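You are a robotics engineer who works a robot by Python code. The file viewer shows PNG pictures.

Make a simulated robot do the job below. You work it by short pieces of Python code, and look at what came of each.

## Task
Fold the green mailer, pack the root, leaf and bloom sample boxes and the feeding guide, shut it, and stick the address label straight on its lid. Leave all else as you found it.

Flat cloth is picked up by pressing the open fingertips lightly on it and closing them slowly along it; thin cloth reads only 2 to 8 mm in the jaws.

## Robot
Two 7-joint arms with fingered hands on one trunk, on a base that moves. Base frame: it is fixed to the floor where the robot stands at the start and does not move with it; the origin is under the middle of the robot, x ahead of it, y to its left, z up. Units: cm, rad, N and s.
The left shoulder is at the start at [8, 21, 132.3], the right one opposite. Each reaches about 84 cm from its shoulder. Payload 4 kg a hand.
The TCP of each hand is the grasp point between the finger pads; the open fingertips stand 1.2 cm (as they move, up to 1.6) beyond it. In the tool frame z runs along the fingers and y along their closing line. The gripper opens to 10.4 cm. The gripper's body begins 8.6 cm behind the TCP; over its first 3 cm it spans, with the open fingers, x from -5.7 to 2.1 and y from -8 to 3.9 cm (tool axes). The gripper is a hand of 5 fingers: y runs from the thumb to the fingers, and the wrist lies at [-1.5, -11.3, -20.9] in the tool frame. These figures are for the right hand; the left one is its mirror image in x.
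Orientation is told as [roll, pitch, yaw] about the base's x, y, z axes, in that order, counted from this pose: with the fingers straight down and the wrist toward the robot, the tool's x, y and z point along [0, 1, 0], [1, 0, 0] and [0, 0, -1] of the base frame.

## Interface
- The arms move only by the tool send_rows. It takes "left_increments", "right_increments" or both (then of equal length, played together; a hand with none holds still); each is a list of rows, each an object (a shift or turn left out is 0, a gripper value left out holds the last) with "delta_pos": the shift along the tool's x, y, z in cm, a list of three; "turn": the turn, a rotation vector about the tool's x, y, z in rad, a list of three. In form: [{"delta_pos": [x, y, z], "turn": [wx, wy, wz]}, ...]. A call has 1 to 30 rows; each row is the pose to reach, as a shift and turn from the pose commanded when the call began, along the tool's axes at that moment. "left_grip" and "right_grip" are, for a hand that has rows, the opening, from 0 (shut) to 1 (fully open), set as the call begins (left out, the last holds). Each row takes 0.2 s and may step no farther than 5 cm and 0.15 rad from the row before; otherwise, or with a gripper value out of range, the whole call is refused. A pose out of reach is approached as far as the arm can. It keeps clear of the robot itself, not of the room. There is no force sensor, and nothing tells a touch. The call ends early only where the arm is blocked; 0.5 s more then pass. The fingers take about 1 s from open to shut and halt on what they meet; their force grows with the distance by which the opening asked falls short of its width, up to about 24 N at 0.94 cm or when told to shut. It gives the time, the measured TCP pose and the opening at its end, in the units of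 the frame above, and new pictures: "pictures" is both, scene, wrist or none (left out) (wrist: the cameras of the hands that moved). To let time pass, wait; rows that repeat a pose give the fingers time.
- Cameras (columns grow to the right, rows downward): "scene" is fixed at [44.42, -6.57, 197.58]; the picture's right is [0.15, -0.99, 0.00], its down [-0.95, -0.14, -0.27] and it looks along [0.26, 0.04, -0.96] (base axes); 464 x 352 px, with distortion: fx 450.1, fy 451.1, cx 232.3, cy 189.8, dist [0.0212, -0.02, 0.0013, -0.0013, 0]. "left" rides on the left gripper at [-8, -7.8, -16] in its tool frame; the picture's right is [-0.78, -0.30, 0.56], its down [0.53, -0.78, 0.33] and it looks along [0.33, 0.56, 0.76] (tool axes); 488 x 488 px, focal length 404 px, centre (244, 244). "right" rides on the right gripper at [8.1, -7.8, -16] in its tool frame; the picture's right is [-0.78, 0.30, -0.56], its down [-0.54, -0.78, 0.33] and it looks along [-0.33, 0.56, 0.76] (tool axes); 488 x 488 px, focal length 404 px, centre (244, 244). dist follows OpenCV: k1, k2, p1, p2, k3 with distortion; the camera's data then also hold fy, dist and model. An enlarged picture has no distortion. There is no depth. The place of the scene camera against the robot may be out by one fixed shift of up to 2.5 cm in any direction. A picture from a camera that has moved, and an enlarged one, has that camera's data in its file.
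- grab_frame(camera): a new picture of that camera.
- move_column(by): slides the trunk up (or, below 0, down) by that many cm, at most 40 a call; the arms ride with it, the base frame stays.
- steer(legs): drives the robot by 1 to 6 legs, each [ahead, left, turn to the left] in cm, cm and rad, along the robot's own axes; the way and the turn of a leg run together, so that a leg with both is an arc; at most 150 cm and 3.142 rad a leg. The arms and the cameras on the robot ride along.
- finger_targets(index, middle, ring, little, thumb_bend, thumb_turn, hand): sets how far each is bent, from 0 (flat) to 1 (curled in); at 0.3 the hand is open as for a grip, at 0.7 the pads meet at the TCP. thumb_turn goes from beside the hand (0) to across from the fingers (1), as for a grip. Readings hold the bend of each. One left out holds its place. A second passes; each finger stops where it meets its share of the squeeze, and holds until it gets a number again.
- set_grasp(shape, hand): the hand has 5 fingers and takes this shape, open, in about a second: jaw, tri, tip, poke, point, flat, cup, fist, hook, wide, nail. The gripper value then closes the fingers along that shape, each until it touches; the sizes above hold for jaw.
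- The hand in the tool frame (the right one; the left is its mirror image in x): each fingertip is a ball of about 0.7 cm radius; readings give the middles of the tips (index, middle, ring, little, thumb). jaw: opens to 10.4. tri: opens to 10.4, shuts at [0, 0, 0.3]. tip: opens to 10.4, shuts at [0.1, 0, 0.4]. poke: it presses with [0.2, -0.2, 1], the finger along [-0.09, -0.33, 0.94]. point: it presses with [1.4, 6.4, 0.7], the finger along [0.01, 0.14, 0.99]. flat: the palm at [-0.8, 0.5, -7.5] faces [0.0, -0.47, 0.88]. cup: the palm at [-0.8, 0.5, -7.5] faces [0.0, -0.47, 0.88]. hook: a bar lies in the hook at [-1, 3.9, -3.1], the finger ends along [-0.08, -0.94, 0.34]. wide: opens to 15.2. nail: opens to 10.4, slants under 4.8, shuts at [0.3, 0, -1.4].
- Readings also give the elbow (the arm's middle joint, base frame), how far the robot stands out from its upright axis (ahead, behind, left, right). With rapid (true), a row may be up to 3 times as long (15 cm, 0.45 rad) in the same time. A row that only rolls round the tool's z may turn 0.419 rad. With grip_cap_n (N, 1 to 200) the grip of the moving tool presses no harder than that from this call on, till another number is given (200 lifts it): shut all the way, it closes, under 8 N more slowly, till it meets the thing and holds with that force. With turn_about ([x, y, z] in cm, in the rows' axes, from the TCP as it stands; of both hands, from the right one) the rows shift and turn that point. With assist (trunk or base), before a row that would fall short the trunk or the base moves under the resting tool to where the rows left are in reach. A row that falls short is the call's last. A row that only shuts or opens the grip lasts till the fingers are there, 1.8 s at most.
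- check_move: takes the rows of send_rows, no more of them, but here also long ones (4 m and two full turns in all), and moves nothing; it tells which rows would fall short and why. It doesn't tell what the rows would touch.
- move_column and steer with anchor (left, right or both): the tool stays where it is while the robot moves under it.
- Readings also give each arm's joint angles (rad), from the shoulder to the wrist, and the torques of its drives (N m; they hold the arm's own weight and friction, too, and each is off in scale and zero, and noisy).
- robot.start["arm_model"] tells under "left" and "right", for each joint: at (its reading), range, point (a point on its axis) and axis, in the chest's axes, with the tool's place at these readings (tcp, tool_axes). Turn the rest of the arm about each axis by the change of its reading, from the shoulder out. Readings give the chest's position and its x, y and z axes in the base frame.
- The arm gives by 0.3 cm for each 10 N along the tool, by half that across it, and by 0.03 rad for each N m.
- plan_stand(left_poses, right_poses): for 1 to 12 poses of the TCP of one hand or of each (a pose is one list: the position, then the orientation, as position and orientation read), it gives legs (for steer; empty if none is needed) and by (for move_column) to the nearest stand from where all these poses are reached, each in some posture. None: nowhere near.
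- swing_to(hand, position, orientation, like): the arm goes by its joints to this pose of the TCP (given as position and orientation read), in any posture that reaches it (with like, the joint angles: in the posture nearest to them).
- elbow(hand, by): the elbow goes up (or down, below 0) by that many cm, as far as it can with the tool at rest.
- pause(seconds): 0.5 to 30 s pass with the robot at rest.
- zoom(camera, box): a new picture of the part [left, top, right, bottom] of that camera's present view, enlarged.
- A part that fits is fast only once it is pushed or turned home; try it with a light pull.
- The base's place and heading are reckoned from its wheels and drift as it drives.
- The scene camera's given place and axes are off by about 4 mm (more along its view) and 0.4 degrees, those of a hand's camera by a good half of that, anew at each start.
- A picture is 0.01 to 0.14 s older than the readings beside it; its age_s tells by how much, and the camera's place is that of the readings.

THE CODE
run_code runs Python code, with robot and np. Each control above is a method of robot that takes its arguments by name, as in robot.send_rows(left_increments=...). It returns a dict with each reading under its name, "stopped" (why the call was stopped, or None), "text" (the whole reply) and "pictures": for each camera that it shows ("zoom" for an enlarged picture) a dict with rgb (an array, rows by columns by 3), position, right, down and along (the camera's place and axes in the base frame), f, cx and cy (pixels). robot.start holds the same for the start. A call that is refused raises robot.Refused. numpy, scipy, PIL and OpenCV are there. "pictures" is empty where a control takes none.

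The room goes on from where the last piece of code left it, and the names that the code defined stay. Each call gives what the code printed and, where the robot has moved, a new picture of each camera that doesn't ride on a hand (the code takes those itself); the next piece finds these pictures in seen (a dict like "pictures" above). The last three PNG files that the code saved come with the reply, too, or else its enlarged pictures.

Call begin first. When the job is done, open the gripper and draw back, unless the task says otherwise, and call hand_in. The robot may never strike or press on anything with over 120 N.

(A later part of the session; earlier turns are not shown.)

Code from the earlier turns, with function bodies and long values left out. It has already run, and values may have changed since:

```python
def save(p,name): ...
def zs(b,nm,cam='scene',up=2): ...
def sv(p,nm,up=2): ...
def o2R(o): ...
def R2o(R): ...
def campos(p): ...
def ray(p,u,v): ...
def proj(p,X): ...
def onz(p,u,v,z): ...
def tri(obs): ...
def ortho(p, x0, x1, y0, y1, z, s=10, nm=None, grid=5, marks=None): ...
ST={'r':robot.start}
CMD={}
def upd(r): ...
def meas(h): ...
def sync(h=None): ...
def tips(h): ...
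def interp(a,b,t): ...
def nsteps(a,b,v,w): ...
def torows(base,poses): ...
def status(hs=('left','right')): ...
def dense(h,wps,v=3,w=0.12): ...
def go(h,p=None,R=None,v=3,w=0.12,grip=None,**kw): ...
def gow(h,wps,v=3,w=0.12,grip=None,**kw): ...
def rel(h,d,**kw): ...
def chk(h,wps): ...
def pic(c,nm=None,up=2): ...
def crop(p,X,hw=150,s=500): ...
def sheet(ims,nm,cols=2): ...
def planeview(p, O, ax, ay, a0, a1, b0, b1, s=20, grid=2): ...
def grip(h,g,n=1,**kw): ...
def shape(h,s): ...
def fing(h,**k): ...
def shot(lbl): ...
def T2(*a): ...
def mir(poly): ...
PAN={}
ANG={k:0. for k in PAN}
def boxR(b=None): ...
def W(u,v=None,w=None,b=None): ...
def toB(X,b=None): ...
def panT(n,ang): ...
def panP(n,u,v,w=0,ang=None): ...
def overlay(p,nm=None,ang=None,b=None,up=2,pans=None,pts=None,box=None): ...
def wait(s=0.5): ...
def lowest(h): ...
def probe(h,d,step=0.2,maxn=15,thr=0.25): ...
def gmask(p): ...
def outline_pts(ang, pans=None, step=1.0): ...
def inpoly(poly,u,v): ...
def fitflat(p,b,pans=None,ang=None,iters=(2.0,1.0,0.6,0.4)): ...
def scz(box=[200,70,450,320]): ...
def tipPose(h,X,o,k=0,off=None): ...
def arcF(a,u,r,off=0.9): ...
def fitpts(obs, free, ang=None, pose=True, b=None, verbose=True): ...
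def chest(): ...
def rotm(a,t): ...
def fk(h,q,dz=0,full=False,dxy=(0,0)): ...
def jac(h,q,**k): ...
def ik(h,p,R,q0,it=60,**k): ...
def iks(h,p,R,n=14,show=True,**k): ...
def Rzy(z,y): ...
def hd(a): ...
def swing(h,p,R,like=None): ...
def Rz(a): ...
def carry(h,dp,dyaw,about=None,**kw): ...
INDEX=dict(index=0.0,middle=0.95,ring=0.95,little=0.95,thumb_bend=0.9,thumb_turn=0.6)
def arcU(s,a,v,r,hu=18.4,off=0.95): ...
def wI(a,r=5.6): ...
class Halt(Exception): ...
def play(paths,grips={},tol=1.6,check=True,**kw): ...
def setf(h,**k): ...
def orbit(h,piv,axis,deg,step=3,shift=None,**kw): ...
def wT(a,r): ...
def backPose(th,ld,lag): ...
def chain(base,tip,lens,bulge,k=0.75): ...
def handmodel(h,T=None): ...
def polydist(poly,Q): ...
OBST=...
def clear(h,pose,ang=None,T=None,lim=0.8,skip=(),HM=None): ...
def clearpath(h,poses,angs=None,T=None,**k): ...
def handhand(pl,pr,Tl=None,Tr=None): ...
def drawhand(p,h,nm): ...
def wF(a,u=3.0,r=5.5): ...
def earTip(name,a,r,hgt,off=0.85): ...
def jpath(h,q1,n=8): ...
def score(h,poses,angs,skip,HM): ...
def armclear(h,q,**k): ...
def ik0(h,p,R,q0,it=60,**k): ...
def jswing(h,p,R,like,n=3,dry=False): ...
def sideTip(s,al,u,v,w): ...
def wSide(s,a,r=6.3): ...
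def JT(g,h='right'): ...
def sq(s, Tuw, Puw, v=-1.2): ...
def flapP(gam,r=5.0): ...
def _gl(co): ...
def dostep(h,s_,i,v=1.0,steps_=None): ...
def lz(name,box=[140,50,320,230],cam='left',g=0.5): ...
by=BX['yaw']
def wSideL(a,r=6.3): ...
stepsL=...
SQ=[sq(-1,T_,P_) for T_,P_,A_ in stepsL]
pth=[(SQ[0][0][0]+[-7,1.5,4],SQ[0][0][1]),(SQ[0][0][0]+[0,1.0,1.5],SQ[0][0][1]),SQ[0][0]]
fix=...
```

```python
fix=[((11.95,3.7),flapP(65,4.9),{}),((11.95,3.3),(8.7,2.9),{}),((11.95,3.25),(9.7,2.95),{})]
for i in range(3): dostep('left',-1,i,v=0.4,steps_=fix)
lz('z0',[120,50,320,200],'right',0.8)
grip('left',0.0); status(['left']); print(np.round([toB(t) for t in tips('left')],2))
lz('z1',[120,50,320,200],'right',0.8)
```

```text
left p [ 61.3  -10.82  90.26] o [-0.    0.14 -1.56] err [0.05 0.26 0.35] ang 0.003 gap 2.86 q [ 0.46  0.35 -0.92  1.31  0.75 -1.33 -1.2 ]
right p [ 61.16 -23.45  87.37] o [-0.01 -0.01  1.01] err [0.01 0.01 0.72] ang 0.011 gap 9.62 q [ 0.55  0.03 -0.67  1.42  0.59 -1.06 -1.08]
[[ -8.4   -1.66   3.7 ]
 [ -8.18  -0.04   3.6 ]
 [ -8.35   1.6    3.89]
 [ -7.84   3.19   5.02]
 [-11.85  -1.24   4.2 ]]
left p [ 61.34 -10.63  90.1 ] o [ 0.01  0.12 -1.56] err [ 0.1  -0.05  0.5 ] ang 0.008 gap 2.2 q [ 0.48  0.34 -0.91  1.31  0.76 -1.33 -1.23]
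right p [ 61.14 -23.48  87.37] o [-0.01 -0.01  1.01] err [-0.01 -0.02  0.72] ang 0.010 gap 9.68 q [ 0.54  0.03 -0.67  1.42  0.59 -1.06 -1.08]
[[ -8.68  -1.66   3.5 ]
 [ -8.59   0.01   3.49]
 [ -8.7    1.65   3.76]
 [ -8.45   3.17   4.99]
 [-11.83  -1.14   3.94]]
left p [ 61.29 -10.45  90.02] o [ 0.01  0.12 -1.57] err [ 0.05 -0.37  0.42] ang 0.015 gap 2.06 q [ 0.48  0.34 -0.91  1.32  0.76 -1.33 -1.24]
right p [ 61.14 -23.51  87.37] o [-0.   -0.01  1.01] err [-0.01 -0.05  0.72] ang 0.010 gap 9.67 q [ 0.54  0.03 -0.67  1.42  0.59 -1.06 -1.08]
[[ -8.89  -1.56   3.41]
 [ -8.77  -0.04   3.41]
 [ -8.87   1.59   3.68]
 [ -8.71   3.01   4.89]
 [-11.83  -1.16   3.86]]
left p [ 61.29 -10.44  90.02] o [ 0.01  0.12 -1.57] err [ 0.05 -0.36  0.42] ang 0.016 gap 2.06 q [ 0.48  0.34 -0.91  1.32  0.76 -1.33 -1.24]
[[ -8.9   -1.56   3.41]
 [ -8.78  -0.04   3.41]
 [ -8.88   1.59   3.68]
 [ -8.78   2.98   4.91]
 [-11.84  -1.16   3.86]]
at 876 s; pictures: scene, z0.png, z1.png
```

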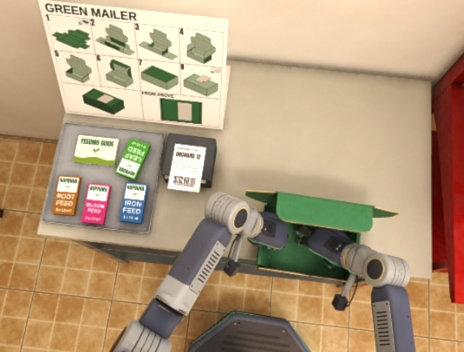

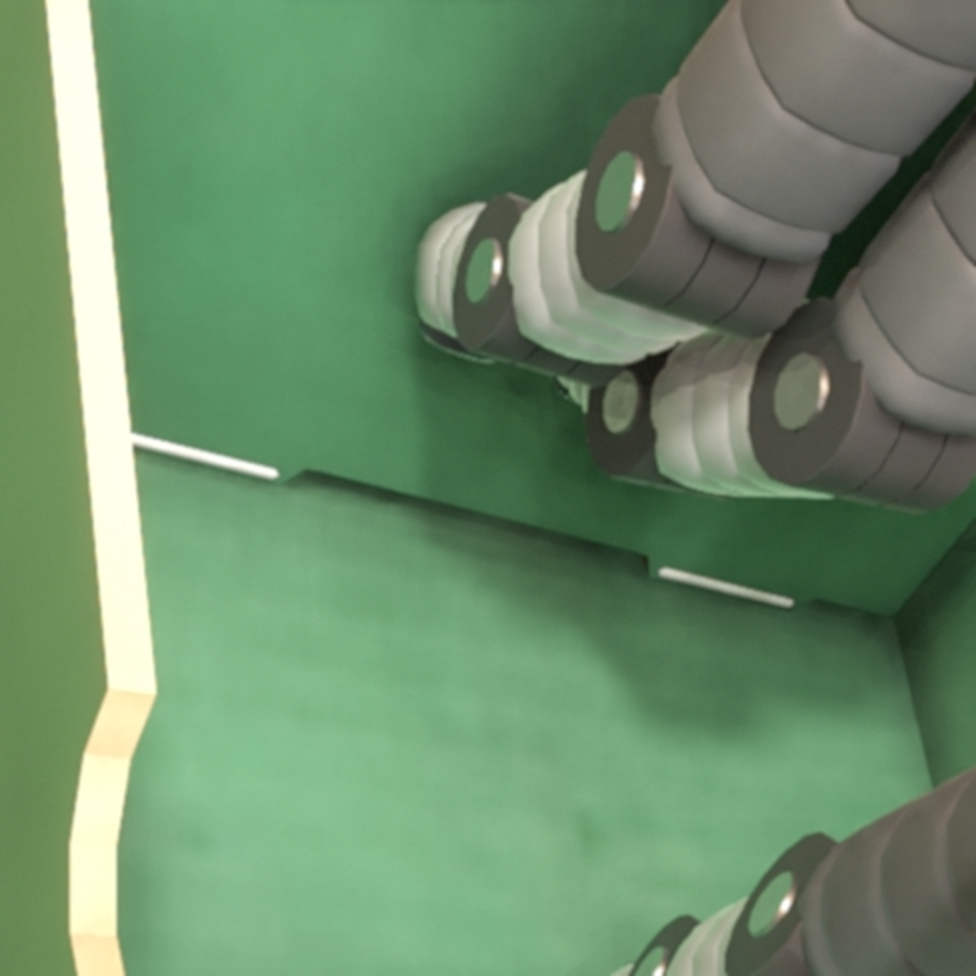

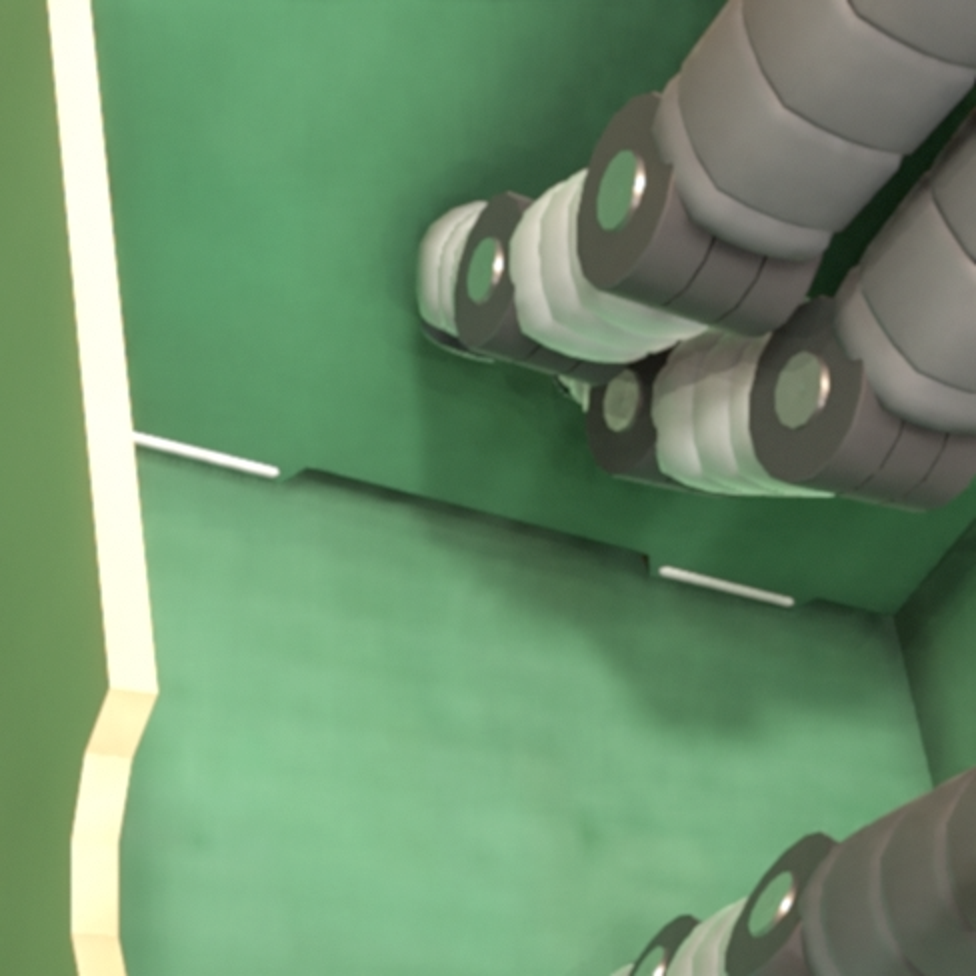

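```python
rel('left',[0,0,0.6],v=0.3); wait(0.5); status(['left']); print(np.round([toB(t) for t in tips('left')],2))
lz('z1',[120,50,320,200],'right',0.8)
```

```text
left p [ 61.34 -10.02  90.12] o [ 0.    0.13 -1.56] err [ 0.1   0.06 -0.08] ang 0.004 gap 1.58 q [ 0.49  0.34 -0.91  1.32  0.75 -1.35 -1.24]
[[ -9.63  -1.74   3.49]
 [ -9.63  -0.01   3.6 ]
 [ -9.49   1.66   3.93]
 [ -9.35   3.15   5.03]
 [-11.78  -1.1    3.97]]
at 878 s; pictures: scene, z1.png
```

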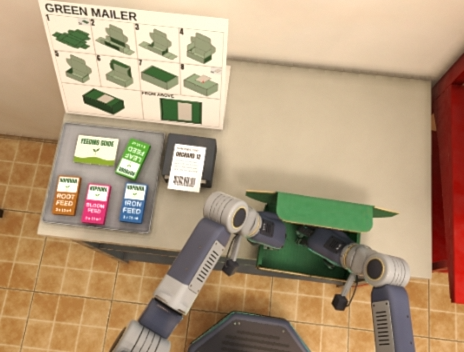

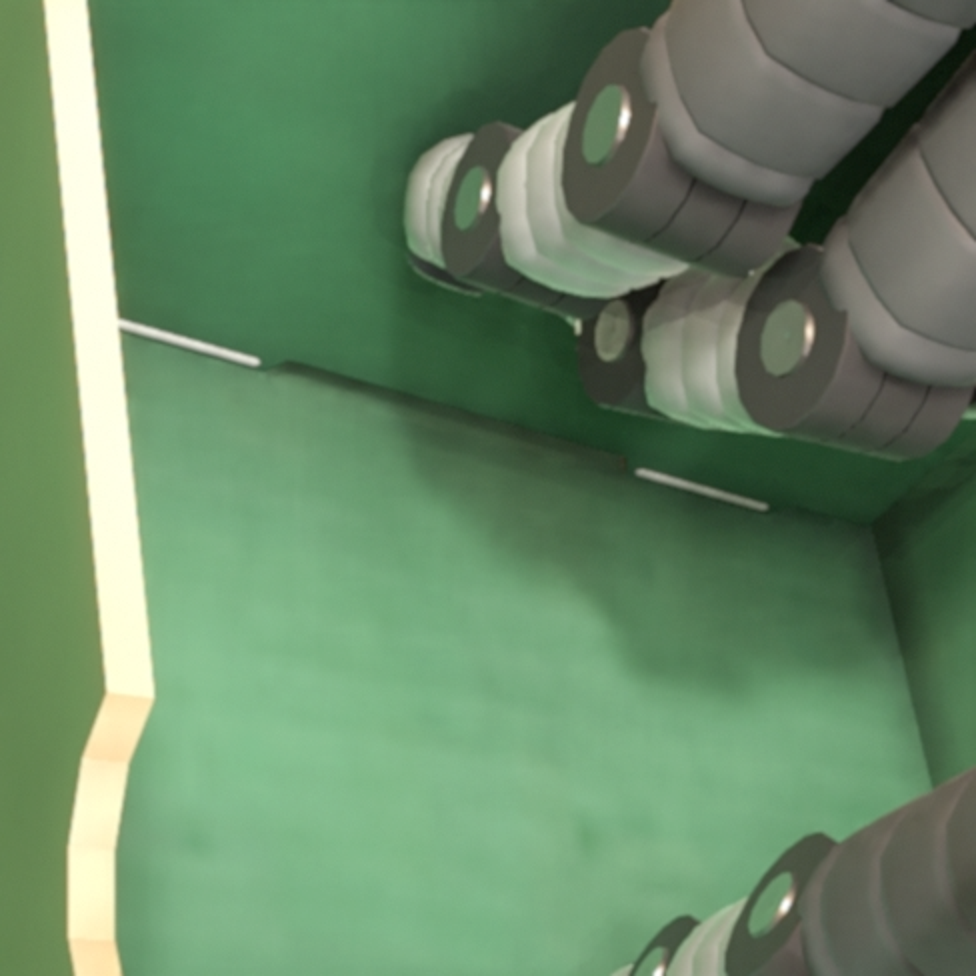

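```python
z_=lz('z1',[120,50,320,200],'right',0.8); sc=z_['rgb'].shape[1]/976; print(z_['rgb'].shape)
for px in [(637,472),(767,509),(260,364)]: print(np.round(toB(onz(z_,px[0]*sc,px[1]*sc,86.25)),2))
Pr=pic('right','r0')
for px in [(486,225),(556,245),(354,186)]: print('slot',np.round(toB(onz(Pr,px[0]/2,px[1]/2,86.15)),2))
```

```text
(488, 488, 3)
[-10.14   3.01   0.1 ]
[-10.11   5.29   0.1 ]
[-10.24  -2.5    0.1 ]
slot [-10.81   2.62   0.  ]
slot [-10.8    5.63   0.  ]
slot [-10.88  -2.13   0.  ]
at 878 s; pictures: z1.png, r0.png
```

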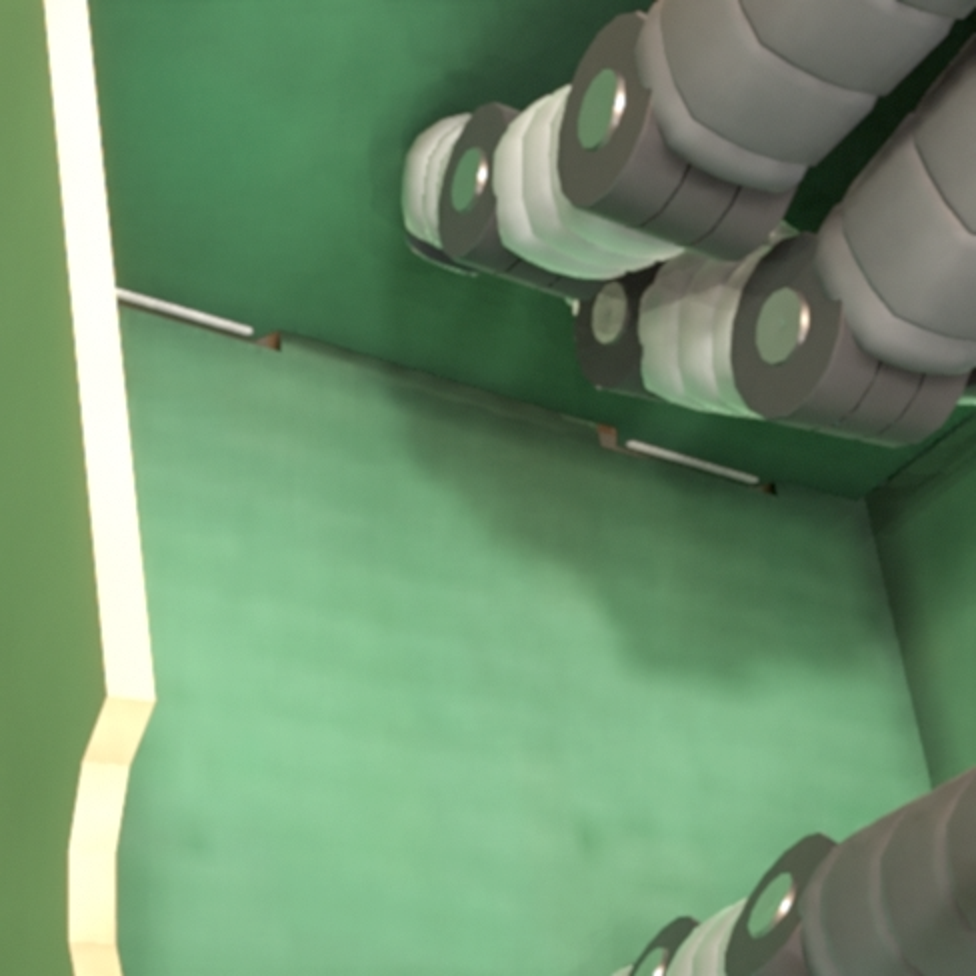

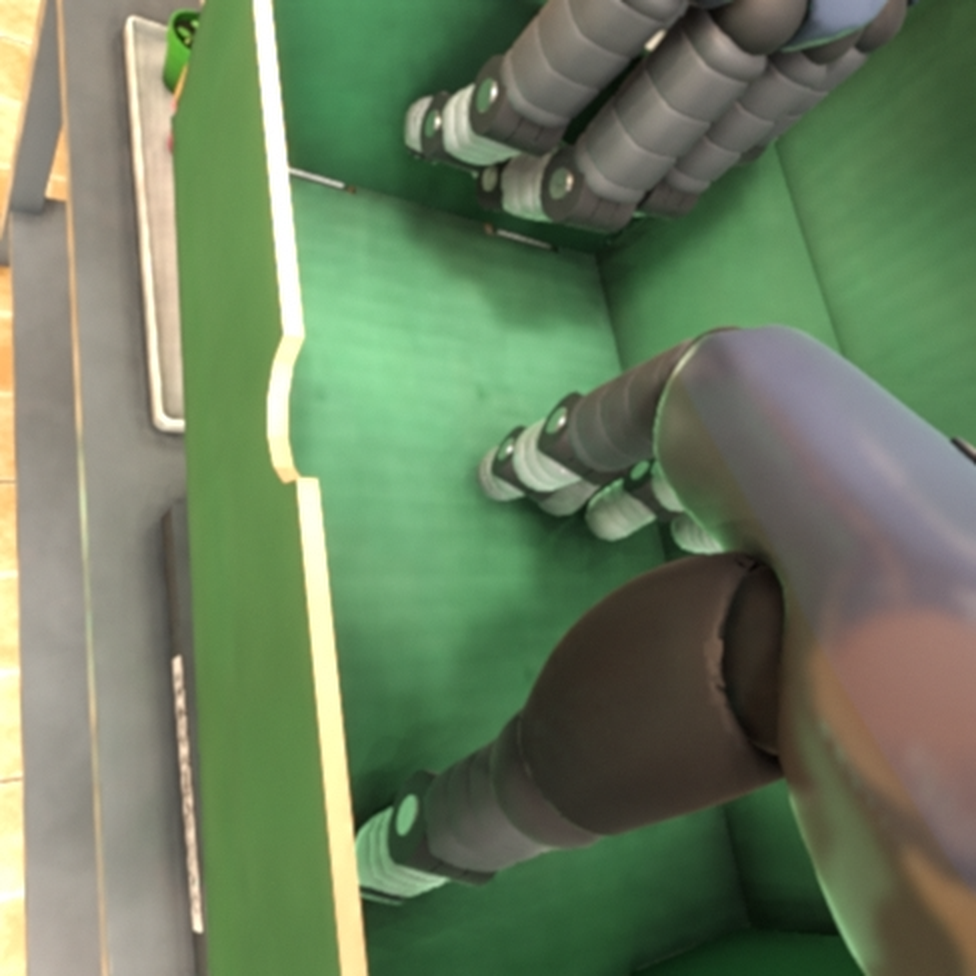

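```python
wait(1.0); rel('left',[0,0,-0.8],v=0.3); wait(0.5); status(['left']); lz('z0',[150,50,300,200],'right',0.8)
rel('left',[0,0,0.6],v=0.5); grip('left',0.45); wait(1.0); status(['left'])
lz('z1',[150,50,300,200],'right',0.8); pic('left','l1')
```

```text
left p [ 61.36 -10.09  90.07] o [ 0.01  0.13 -1.56] err [ 0.12 -0.01  0.67] ang 0.008 gap 1.11 q [ 0.49  0.34 -0.91  1.32  0.75 -1.34 -1.24]
left p [ 61.34 -10.22  89.85] o [ 0.01  0.13 -1.56] err [ 0.1  -0.14 -0.15] ang 0.006 gap 4.57 q [ 0.48  0.33 -0.91  1.32  0.75 -1.34 -1.24]
at 883 s; pictures: scene, z0.png, z1.png, l1.png
```

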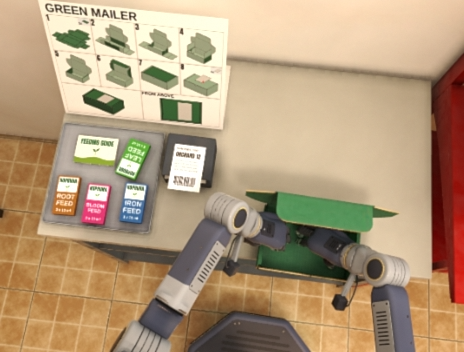

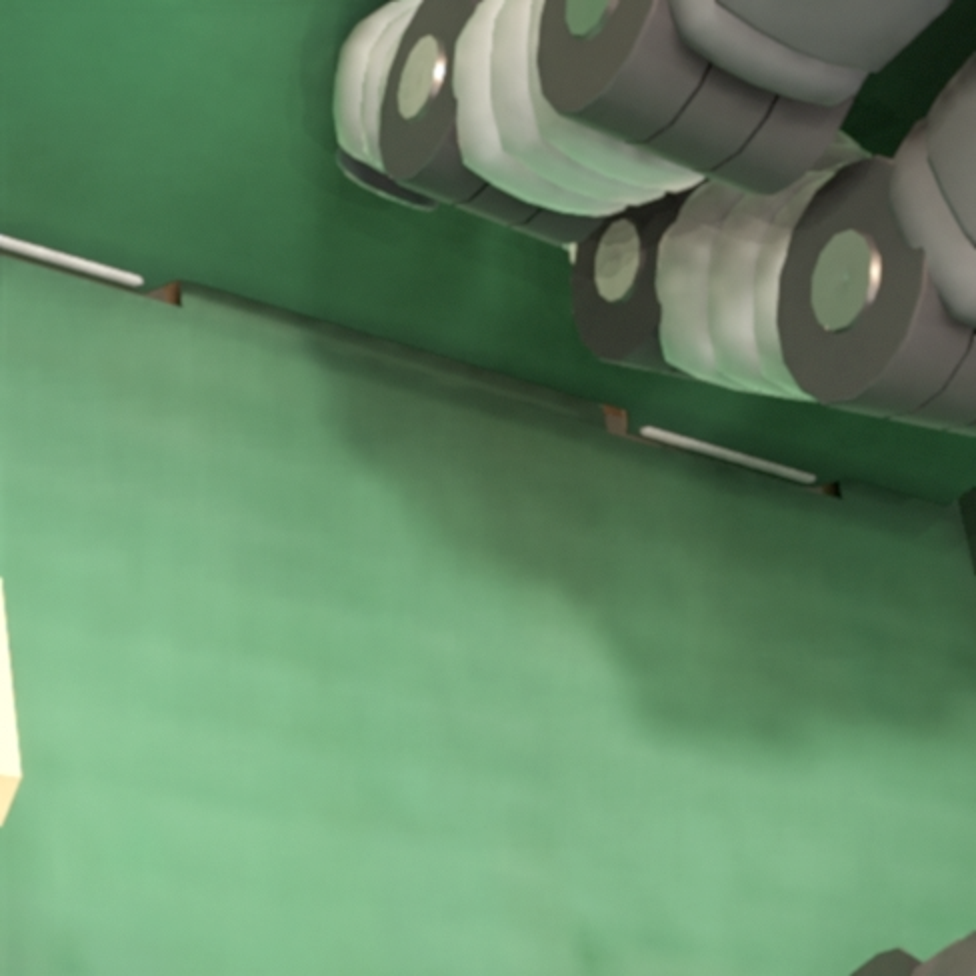

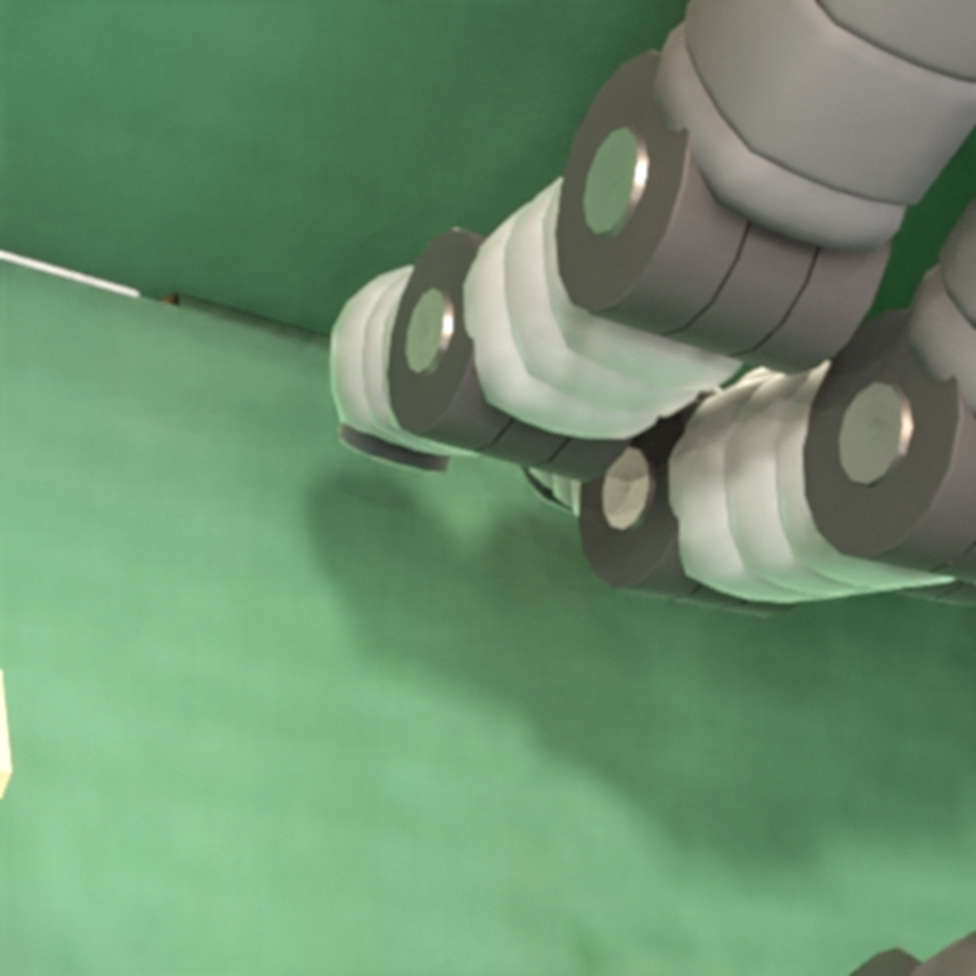

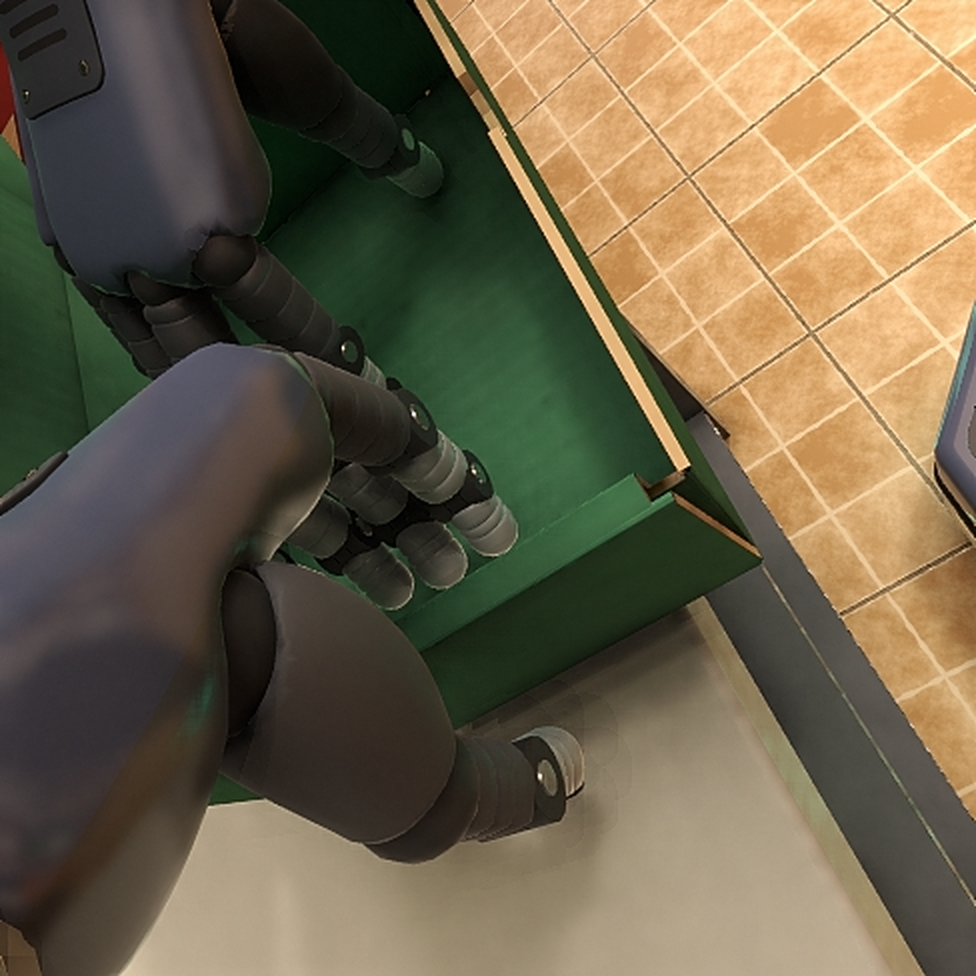

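```python
ANG.update(front=88,back=88,earBL=90,earFL=90,sideL=90,spineL=90,innerL=90,lid=6)
pl,Rl=CMD['left']
pth=[(pl+[0,0.2,6.3],Rl),(pl+[-4,6,9],o2R([0,0,-1.3])),([54,8,104],o2R([0,0,-0.6])),([58,20,104],o2R([0,0,0.0]))]
clearpath('left',dense('left',pth,0.7),lim=1.5); print(chk('left',pth))
gow('left',pth[:1],v=1.2); gow('left',pth[1:],v=2.5); status()
L1=pic('left','a'); S1=scz([30,115,230,245]); sv(S1,'b',2)
```

```text
left clear: palm-tuck 0.8@9
every row is in reach
left fingertips at the last pose, as now bent (base frame): [[61.0, 19.4, 103.6], [61.0, 21.1, 103.6], [61.1, 22.7, 104.0], [61.3, 24.3, 105.3], [54.9, 20.0, 103.7]]
left p [ 57.95  20.07 104.08] o [-0. -0. -0.] err [-0.05  0.07  0.08] ang 0.006 gap 4.57 q [ 1.1   0.02 -0.37  2.    0.42 -1.5  -0.64]
right p [ 61.16 -23.46  87.37] o [-0.01 -0.01  1.01] err [0.01 0.   0.72] ang 0.011 gap 9.61 q [ 0.55  0.03 -0.67  1.42  0.59 -1.06 -1.08]
at 889 s; pictures: scene, a.png, b.png
```

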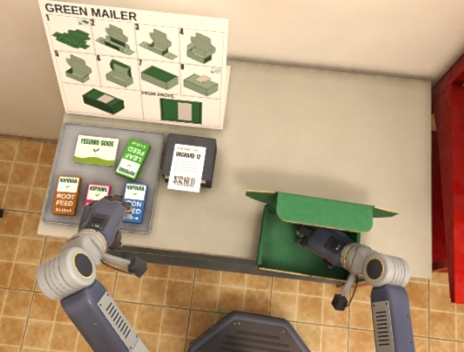

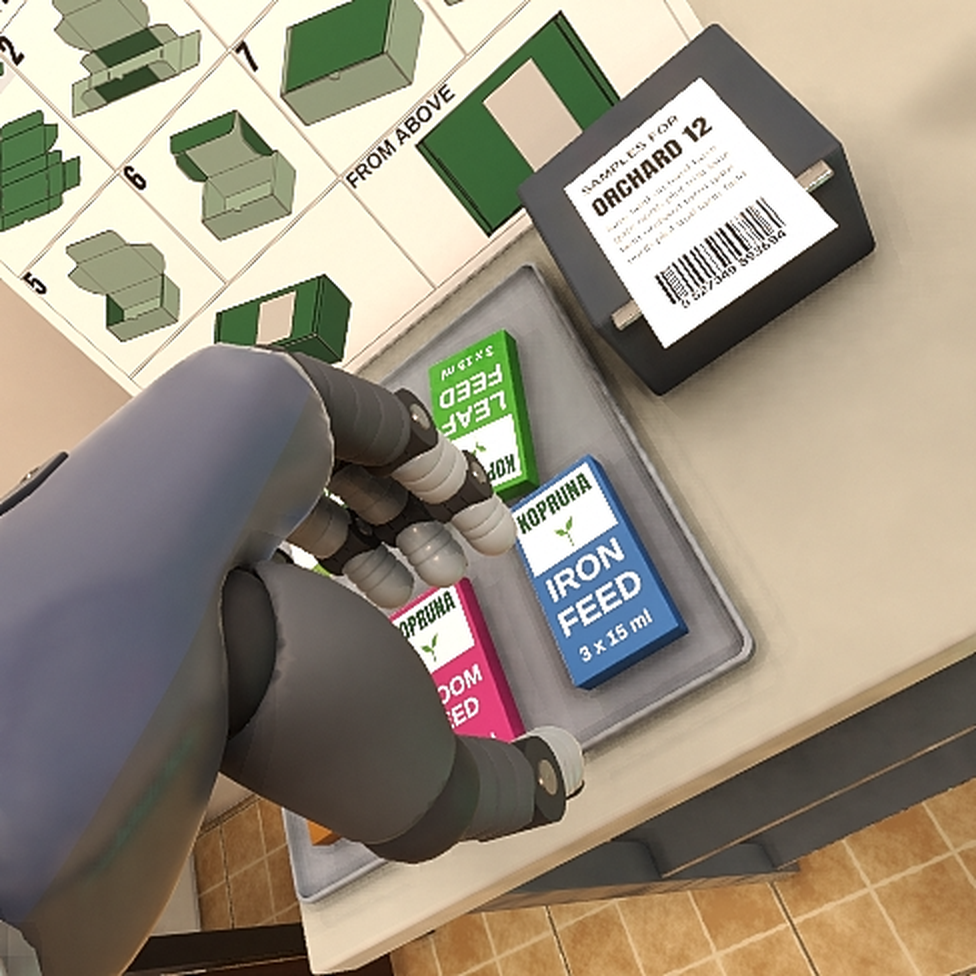

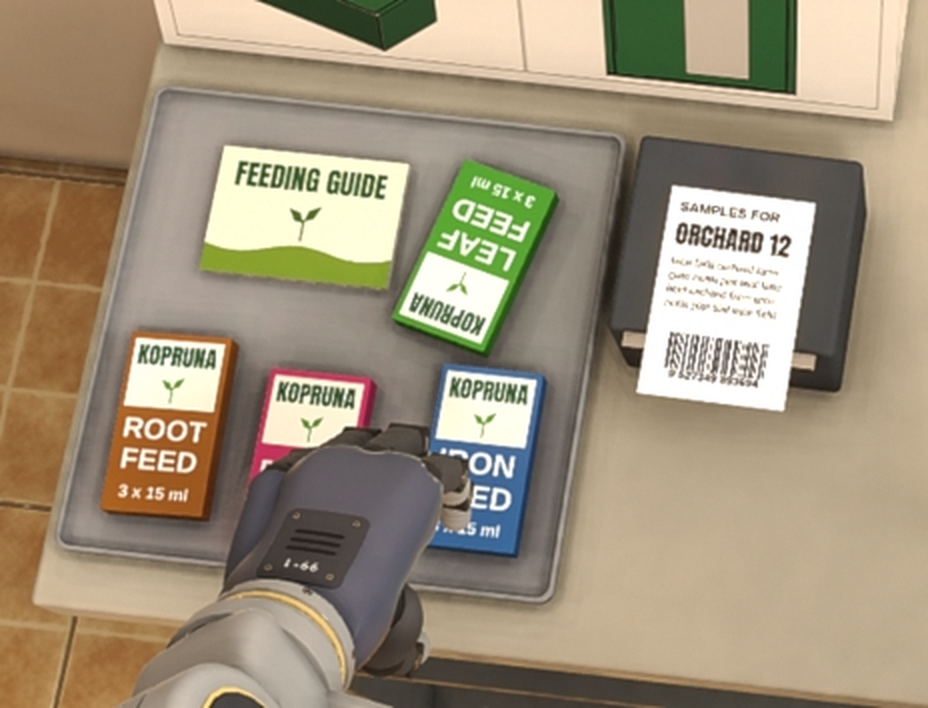

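```python
pth=[([57,36,104],o2R([0,0,0.2]))]; print(chk('left',pth)[:200]); gow('left',pth,v=3); L2=pic('left','a')
pth=[([60,37,103],o2R([0,-0.2,0.8]))]; t_=chk('left',pth); print(t_[:300])
if 'every row' in t_: gow('left',pth,v=3); L3=pic('left','b')
status()
```

```text
every row is in reach
left fingertips at the last pose, as now bent (base frame): [[60.1, 36.0, 103.6], [59.7, 37.6, 103.6], [59.5, 39.2, 104.0], [59.4, 40.8, 105.3], [54.0, 35.4, 103.7]]
every row is in reach
left fingertips at the last pose, as now bent (base frame): [[62.5, 38.7, 103.2], [61.3, 39.9, 103.2], [60.2, 41.0, 103.6], [59.0, 42.1, 104.9], [57.9, 34.8, 102.1]]
left p [ 59.91  36.95 103.15] o [-0.   -0.21  0.8 ] err [-0.09 -0.05  0.15] ang 0.007 gap 4.57 q [ 1.12  0.13 -0.32  1.75  0.04 -1.03  0.01]
right p [ 61.16 -23.45  87.37] o [-0.01 -0.01  1.01] err [0.01 0.01 0.72] ang 0.012 gap 9.61 q [ 0.55  0.03 -0.67  1.42  0.59 -1.06 -1.08]
at 892 s; pictures: scene, a.png, b.png
```

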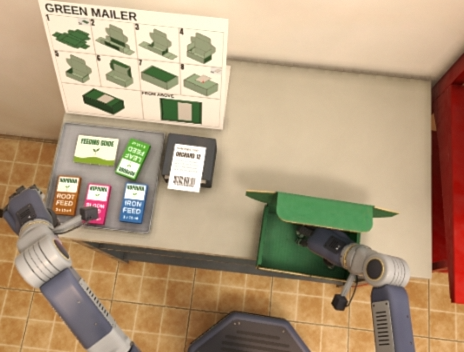

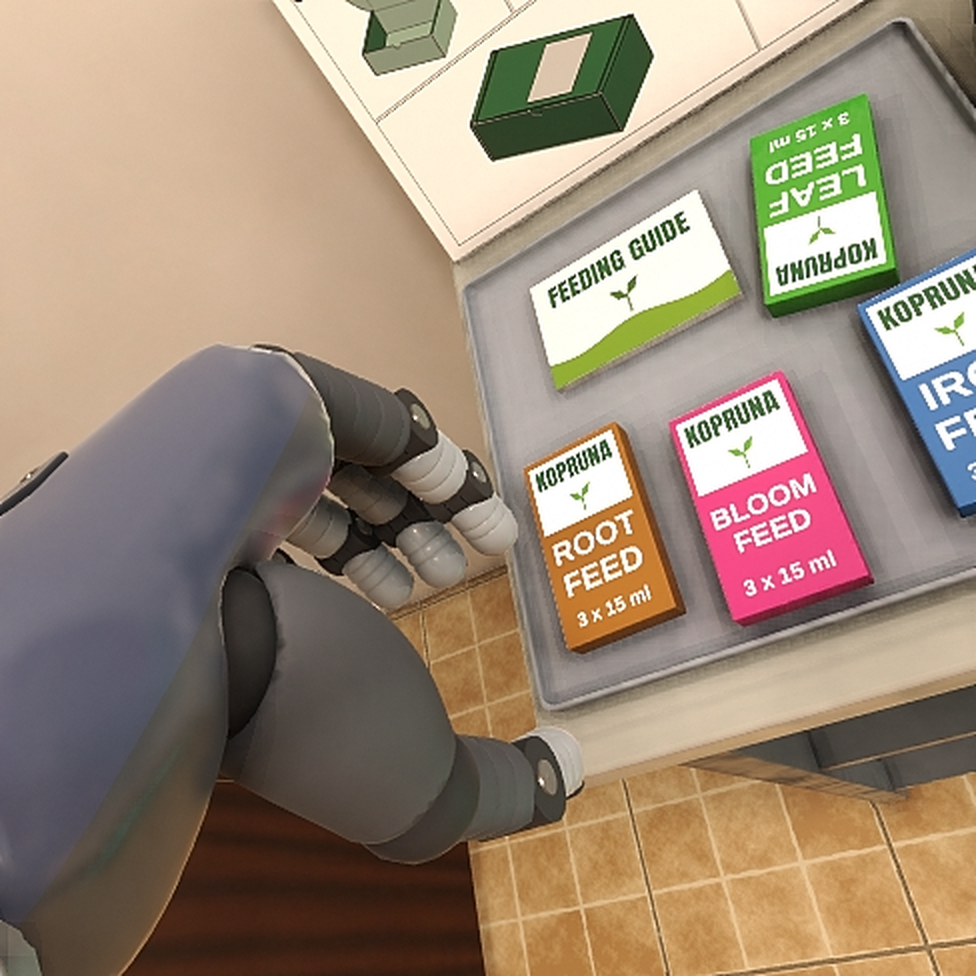

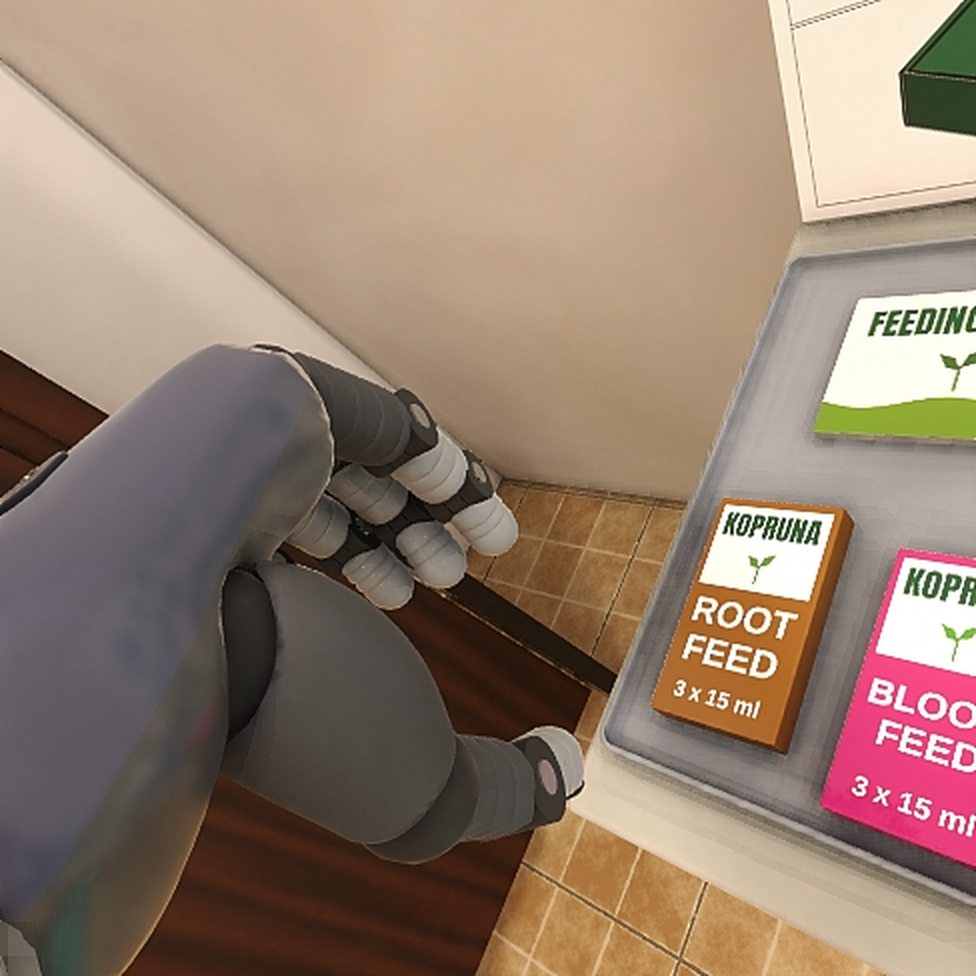

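```python
def sh(n,*o):
    X,e=T2(*o); print(n,np.round(X,2),np.round(e,2)); return X
sh('iron BR',(L1,591,456),(S1,546,373)); sh('iron FR',(L1,684,626),(S1,518,551)); sh('iron BL',(L2,858,301),(S1,445,364)); sh('iron FL',(L1,579,681),(L2,960,511))
sh('leaf 1',(L1,501,329),(L2,865,94),(S1,552,192)); sh('leaf 2',(L1,429,369),(L2,751,140),(S1,465,159)); sh('leaf 3',(L1,524,476),(L2,893,263),(S1,482,347)); sh('leaf 4',(L2,768,299),(S1,393,315))
sh('bloom BR',(L2,777,371),(S1,370,377)); sh('bloom BL',(L2,669,421),(L3,899,549),(S1,271,369)); sh('bloom FL',(L2,731,616),(L3,822,802)); print(onz(L2,872/2,579/2,88.3))
sh('root BL',(L2,525,466),(L3,721,498),(S1,133,332)); sh('root BR',(L2,612,422),(L3,839,502),(S1,232,337)); sh('root FL',(L2,569,643),(L3,652,704),(S1,101,508)); sh('root FR',(L2,679,601),(L3,779,741),(S1,203,514))
sh('root BR bottom',(L2,624,427),(L3,854,524));
sh('card BL',(L2,530,287),(L3,856,297),(S1,223,146)); sh('card FL',(L2,558,386),(L3,815,431),(S1,199,267)); sh('card BR',(L2,697,190),(S1,409,163)); sh('card FR',(L2,742,294),(S1,388,286))
sh('lab NL',(L1,667,348),(S1,636,393)); sh('lab NR',(L1,836,229),(S1,785,409)); sh('lab FL',(L1,565,187),(S1,673,185)); sh('lab FR',(L1,699,79),(S1,816,203))
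sh('disp BR',(L1,716,25),(S1,862,162)); sh('disp BL',(L1,519,189),(S1,643,137)); sh('bar R',(L1,830,173),(S1,815,361)); sh('bar L',(L1,615,323),(S1,623,337)); sh('disp FR bottom',(L1,874,249),(S1,841,388))
sh('tray FL',(L2,545,708),(L3,604,741),(S1,57,545))
lz('a',[255,85,385,205],'left',1.0) if False else None
```

```text
iron BR [71.81 20.38 87.93] [0.06 0.06]
iron FR [61.78 19.75 88.79] [0.04 0.04]
iron BL [71.44 25.92 88.73] [0.2 0.2]
iron FL [62.68 25.86 86.37] [0.14 0.14]
leaf 1 [82.29 22.04 87.96] [0.28 0.15 0.16]
leaf 2 [83.59 27.23 87.73] [0.29 0.11 0.21]
leaf 3 [72.92 24.11 88.03] [0.24 0.19 0.19]
leaf 4 [73.67 29.19 88.69] [0.06 0.06]
bloom BR [70.18 29.86 88.39] [0.16 0.16]
bloom BL [69.55 34.74 89.38] [0.08 0.09 0.04]
bloom FL [60.52 34.68 88.71] [0.13 0.13]
[60.46 29.49 88.3 ]
root BL [70.55 42.41 89.24] [0.15 0.13 0.25]
root BR [71.15 37.5  88.88] [0.07 0.1  0.07]
root FL [61.17 41.73 89.25] [0.25 0.25 0.45]
root FR [61.54 36.44 89.3 ] [0.11 0.24 0.32]
root BR bottom [70.82 37.1  88.27] [0.16 0.16]
card BL [82.22 40.78 87.84] [0.14 0.08 0.19]
card FL [75.03 40.32 87.89] [0.12 0.19 0.24]
card BR [82.95 30.61 87.27] [0.01 0.01]
card FR [75.7  30.3  87.16] [0.05 0.05]
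lab NL [69.79 14.16 94.22] [0.04 0.04]
lab NR [70.35  6.72 93.44] [0.13 0.13]
lab FL [81.38 14.34 93.85] [0.09 0.09]
lab FR [81.62  6.87 93.57] [0.05 0.05]
disp BR [84.42  4.81 93.09] [0.02 0.02]
disp BL [83.98 16.41 93.44] [0.17 0.17]
bar R [73.18  5.56 92.98] [0.02 0.02]
bar L [72.78 15.46 93.76] [0.04 0.04]
disp FR bottom [73.89  4.67 85.98] [0.09 0.09]
tray FL [59.27 44.64 86.95] [0.35 0.18 0.47]
at 892 s; pictures: none, as the robot has not moved
```

```python
gow('left',[([56,20,106],o2R([0,0,0.0])),([55,8,108],o2R([0,0.2,-0.9]))],v=3)
TL=setf('left',**INDEX)[0]; print(TL); status(['left'])
OBST['dispenser']=([72.6,4.4,86],[85,16.7,94.2]); OBST['label']=([69.8,6.5,92.8],[75,14.5,94.6])
Pa=pic('left',''); overlay(Pa,'a'); Pc=scz([170,110,420,310]); overlay(Pc,'b')
def dustTip(name,a,d,s_,off=0.85,ang={}):
    sg=1 if name[-1]=='R' else -1
    return W(panP(name,sg*(10.15+d),14.2+s_,-off,{**ANG,**ang,name:a}))
HMl=handmodel('left'); res=[]; As=[-12,15,45,80,112]
for ro in [-0.3,-0.15,0,0.15,0.3]:
  for pi in [0.0,0.2,0.4,0.55]:
    for ya in [-1.0,-1.2,-1.4,-1.6]:
        o=o2R([ro,pi,by+ya])
        ps=[tipPose('left',dustTip('dustL',a,4.7,6.3),o,off=TL) for a in As]
        sB=score('left',ps,[{'dustL':max(0,a)} for a in As],[('index3','dustL')],HMl)
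        e_=max(ik0('left',x[0],x[1],ST['r']['left_joint angles'],it=30)[1] for x in (ps[0],ps[-1])) if sB>0 else 9
        res.append((ro,pi,ya,sB,round(float(e_),1)))
print(sorted(res,key=lambda r:-r[3])[:25])
```

```text
[-1.28  9.55 -2.46]
left p [ 54.76   7.89 107.85] o [-0.   0.2 -0.9] err [-0.24 -0.11 -0.15] ang 0.004 gap 5.87 q [ 0.95  0.2  -0.61  2.08  0.6  -2.   -0.91]
[(-0.3, 0.0, -1.6, 0.6, 0.0), (-0.3, 0.0, -1.4, 0.5, 0.0), (-0.3, 0.2, -1.4, 0.5, 0.0), (-0.15, 0.0, -1.6, 0.5, 0.0), (-0.3, 0.2, -1.6, 0.4, 0.0), (-0.15, 0.2, -1.6, 0.4, 0.0), (-0.3, 0.0, -1.2, 0.3, 0.0), (-0.3, 0.2, -1.2, 0.3, 0.0), (-0.3, 0.4, -1.0, 0.3, 0.0), (-0.3, 0.4, -1.2, 0.3, 0.0), (-0.15, 0.0, -1.4, 0.3, 0.0), (-0.15, 0.2, -1.4, 0.3, 0.0), (0, 0.0, -1.6, 0.3, 0.0), (0, 0.2, -1.6, 0.3, 0.0), (-0.3, 0.2, -1.0, 0.2, 0.0), (-0.3, 0.4, -1.4, 0.2, 0.0), (-0.3, 0.55, -1.0, 0.2, 0.0), (-0.15, 0.2, -1.2, 0.2, 0.0), (-0.15, 0.4, -1.2, 0.2, 0.0), (-0.15, 0.4, -1.4, 0.2, 0.0), (-0.15, 0.4, -1.6, 0.2, 0.0), (0, 0.4, -1.6, 0.2, 0.0), (0.15, 0.0, -1.6, 0.2, 0.0), (-0.3, 0.0, -1.0, 0.1, 0.0), (-0.3, 0.4, -1.6, 0.1, 0.0)]
at 900 s; pictures: scene, a.png, b.png
```

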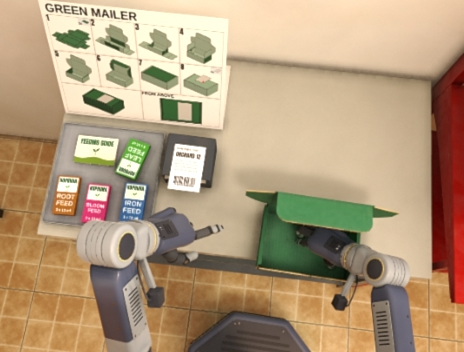

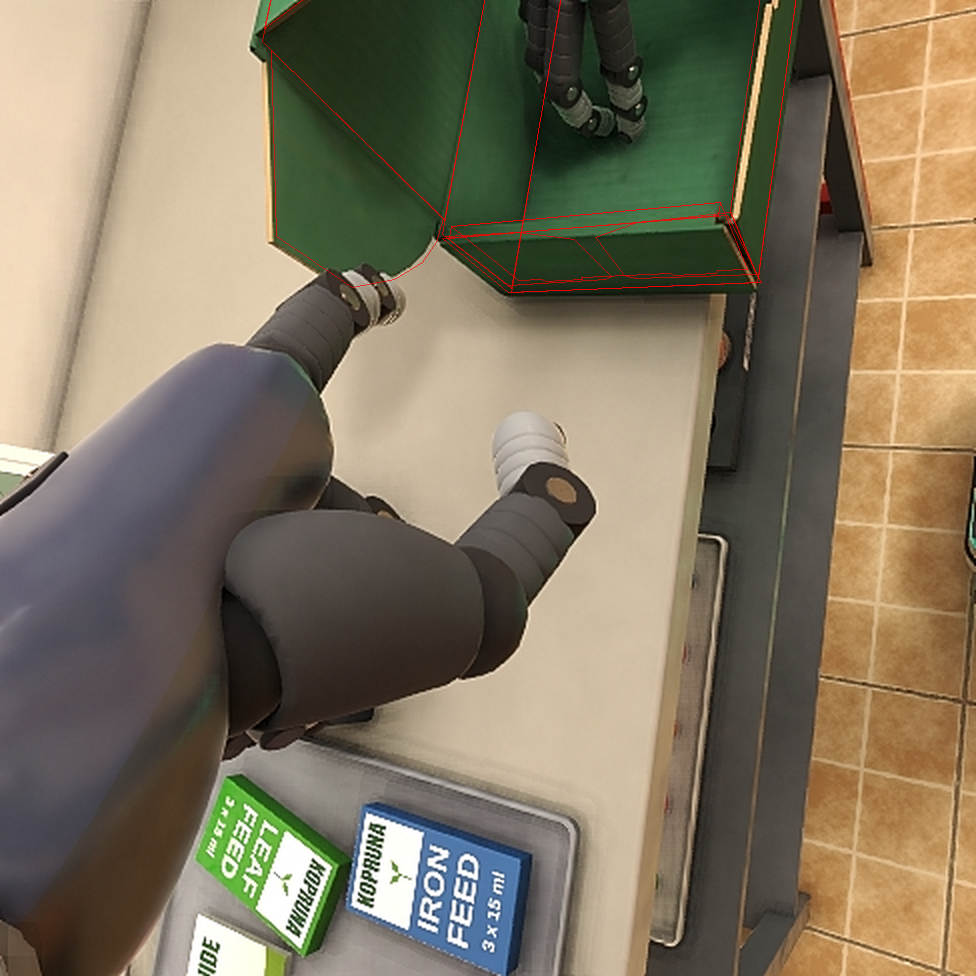

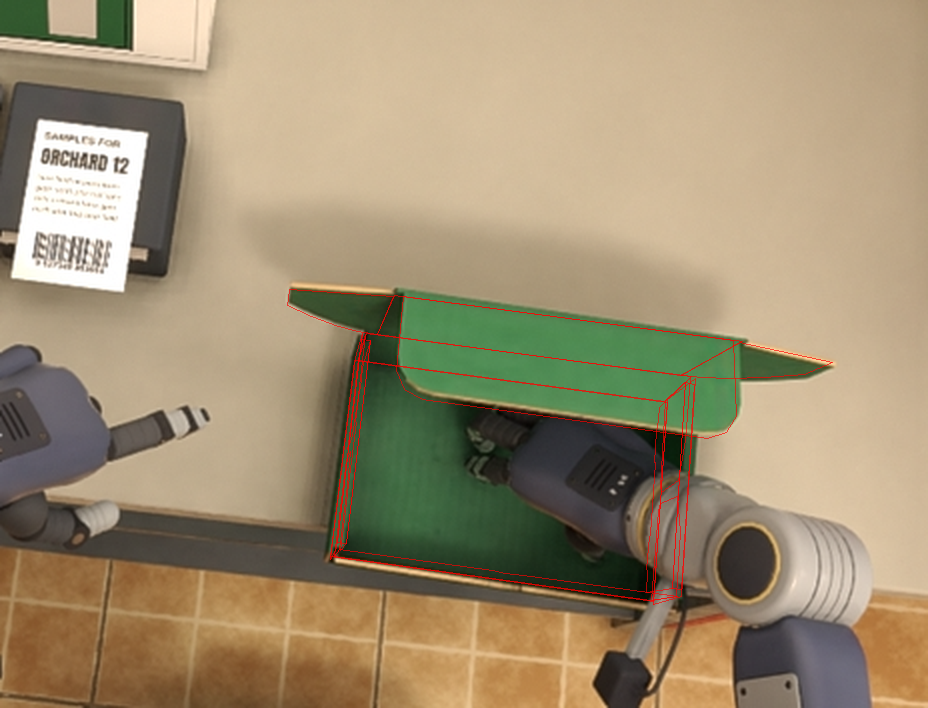

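```python
oD=o2R([-0.15,0.15,by-1.35]); AD=list(range(-15,96,5))
wD=[tipPose('left',dustTip('dustL',a,4.6,6.0),oD,off=TL) for a in AD+[100,105,110]]
clearpath('left',wD,[{'dustL':max(0,a)} for a in AD+[100,105,110]],lim=2.5); print([handhand(x,CMD['right']) for x in wD[::5]])
pth=[(wD[0][0]+[-3,6,4],oD),(wD[0][0]+[0.3,4,1],oD),wD[0]]
clearpath('left',dense('left',pth,0.7),lim=2.5); print(chk('left',pth+wD[1::2])); print(wD[0][0],wD[-1][0])
q,e,m=ik0('left',wD[0][0],oD,ST['r']['left_joint angles']); print(q,e,m,armclear('left',q))
```

```text
left clear: index3-dustL 0.0@3, index2-dustL 0.1@3, index1-dustL 0.4@3
[(14.8, 'index3', 'middle1'), (14.4, 'index3', 'middle1'), (13.6, 'index3', 'middle1'), (12.5, 'index3', 'middle1'), (10.6, 'index3', 'palm'), (8.8, 'index3', 'palm')]
  left clear: index3-dustL 1.2@30, index2-dustL 1.2@31, index1-dustL 1.3@31
every row is in reach
left fingertips at the last pose, as now bent (base frame): [[64.8, -11.5, 99.0], [64.8, -0.9, 102.7], [66.3, -0.3, 103.0], [67.3, -0.3, 103.3], [61.1, -5.2, 100.3]]
[69.89  3.38 98.3 ] [63.32 -1.67 97.84]
[ 0.47  0.67 -0.57  1.07  0.86 -1.64 -1.22] 1.8567400601016186e-14 0.3647208095525254 {}
at 900 s; pictures: scene
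```

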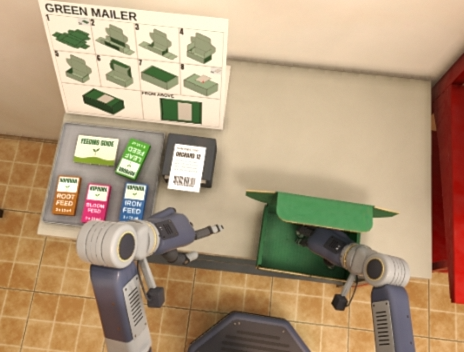

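```python
gow('left',pth[:2],v=2); gow('left',pth[2:],v=1); status(['left'])
gow('left',wD[1:9],v=0.5); overlay(pic('left',''),'a',ang={**ANG,'dustL':25},pans=['dustL','lid','tuck'])
gow('left',wD[9:15],v=0.5); overlay(pic('left',''),'b',ang={**ANG,'dustL':55},pans=['dustL','lid','tuck']); overlay(scz([170,110,420,310]),'c',ang={**ANG,'dustL':55},pans=['dustL','lid','tuck']); status()
```

```text
left p [69.92  3.32 98.31] o [-0.15  0.15 -1.34] err [ 0.03 -0.06  0.01] ang 0.004 gap 5.87 q [ 0.51  0.67 -0.62  1.09  0.89 -1.63 -1.2 ]
left p [64.59  2.55 97.95] o [-0.15  0.15 -1.33] err [-0.02  0.1   0.01] ang 0.016 gap 6.21 q [ 0.63  0.5  -0.68  1.35  0.82 -1.69 -1.14]
right p [ 61.16 -23.41  87.32] o [-0.01 -0.01  1.01] err [0.01 0.05 0.67] ang 0.014 gap 9.15 q [ 0.55  0.02 -0.67  1.42  0.59 -1.06 -1.09]
at 908 s; pictures: scene, a.png, b.png, c.png
```

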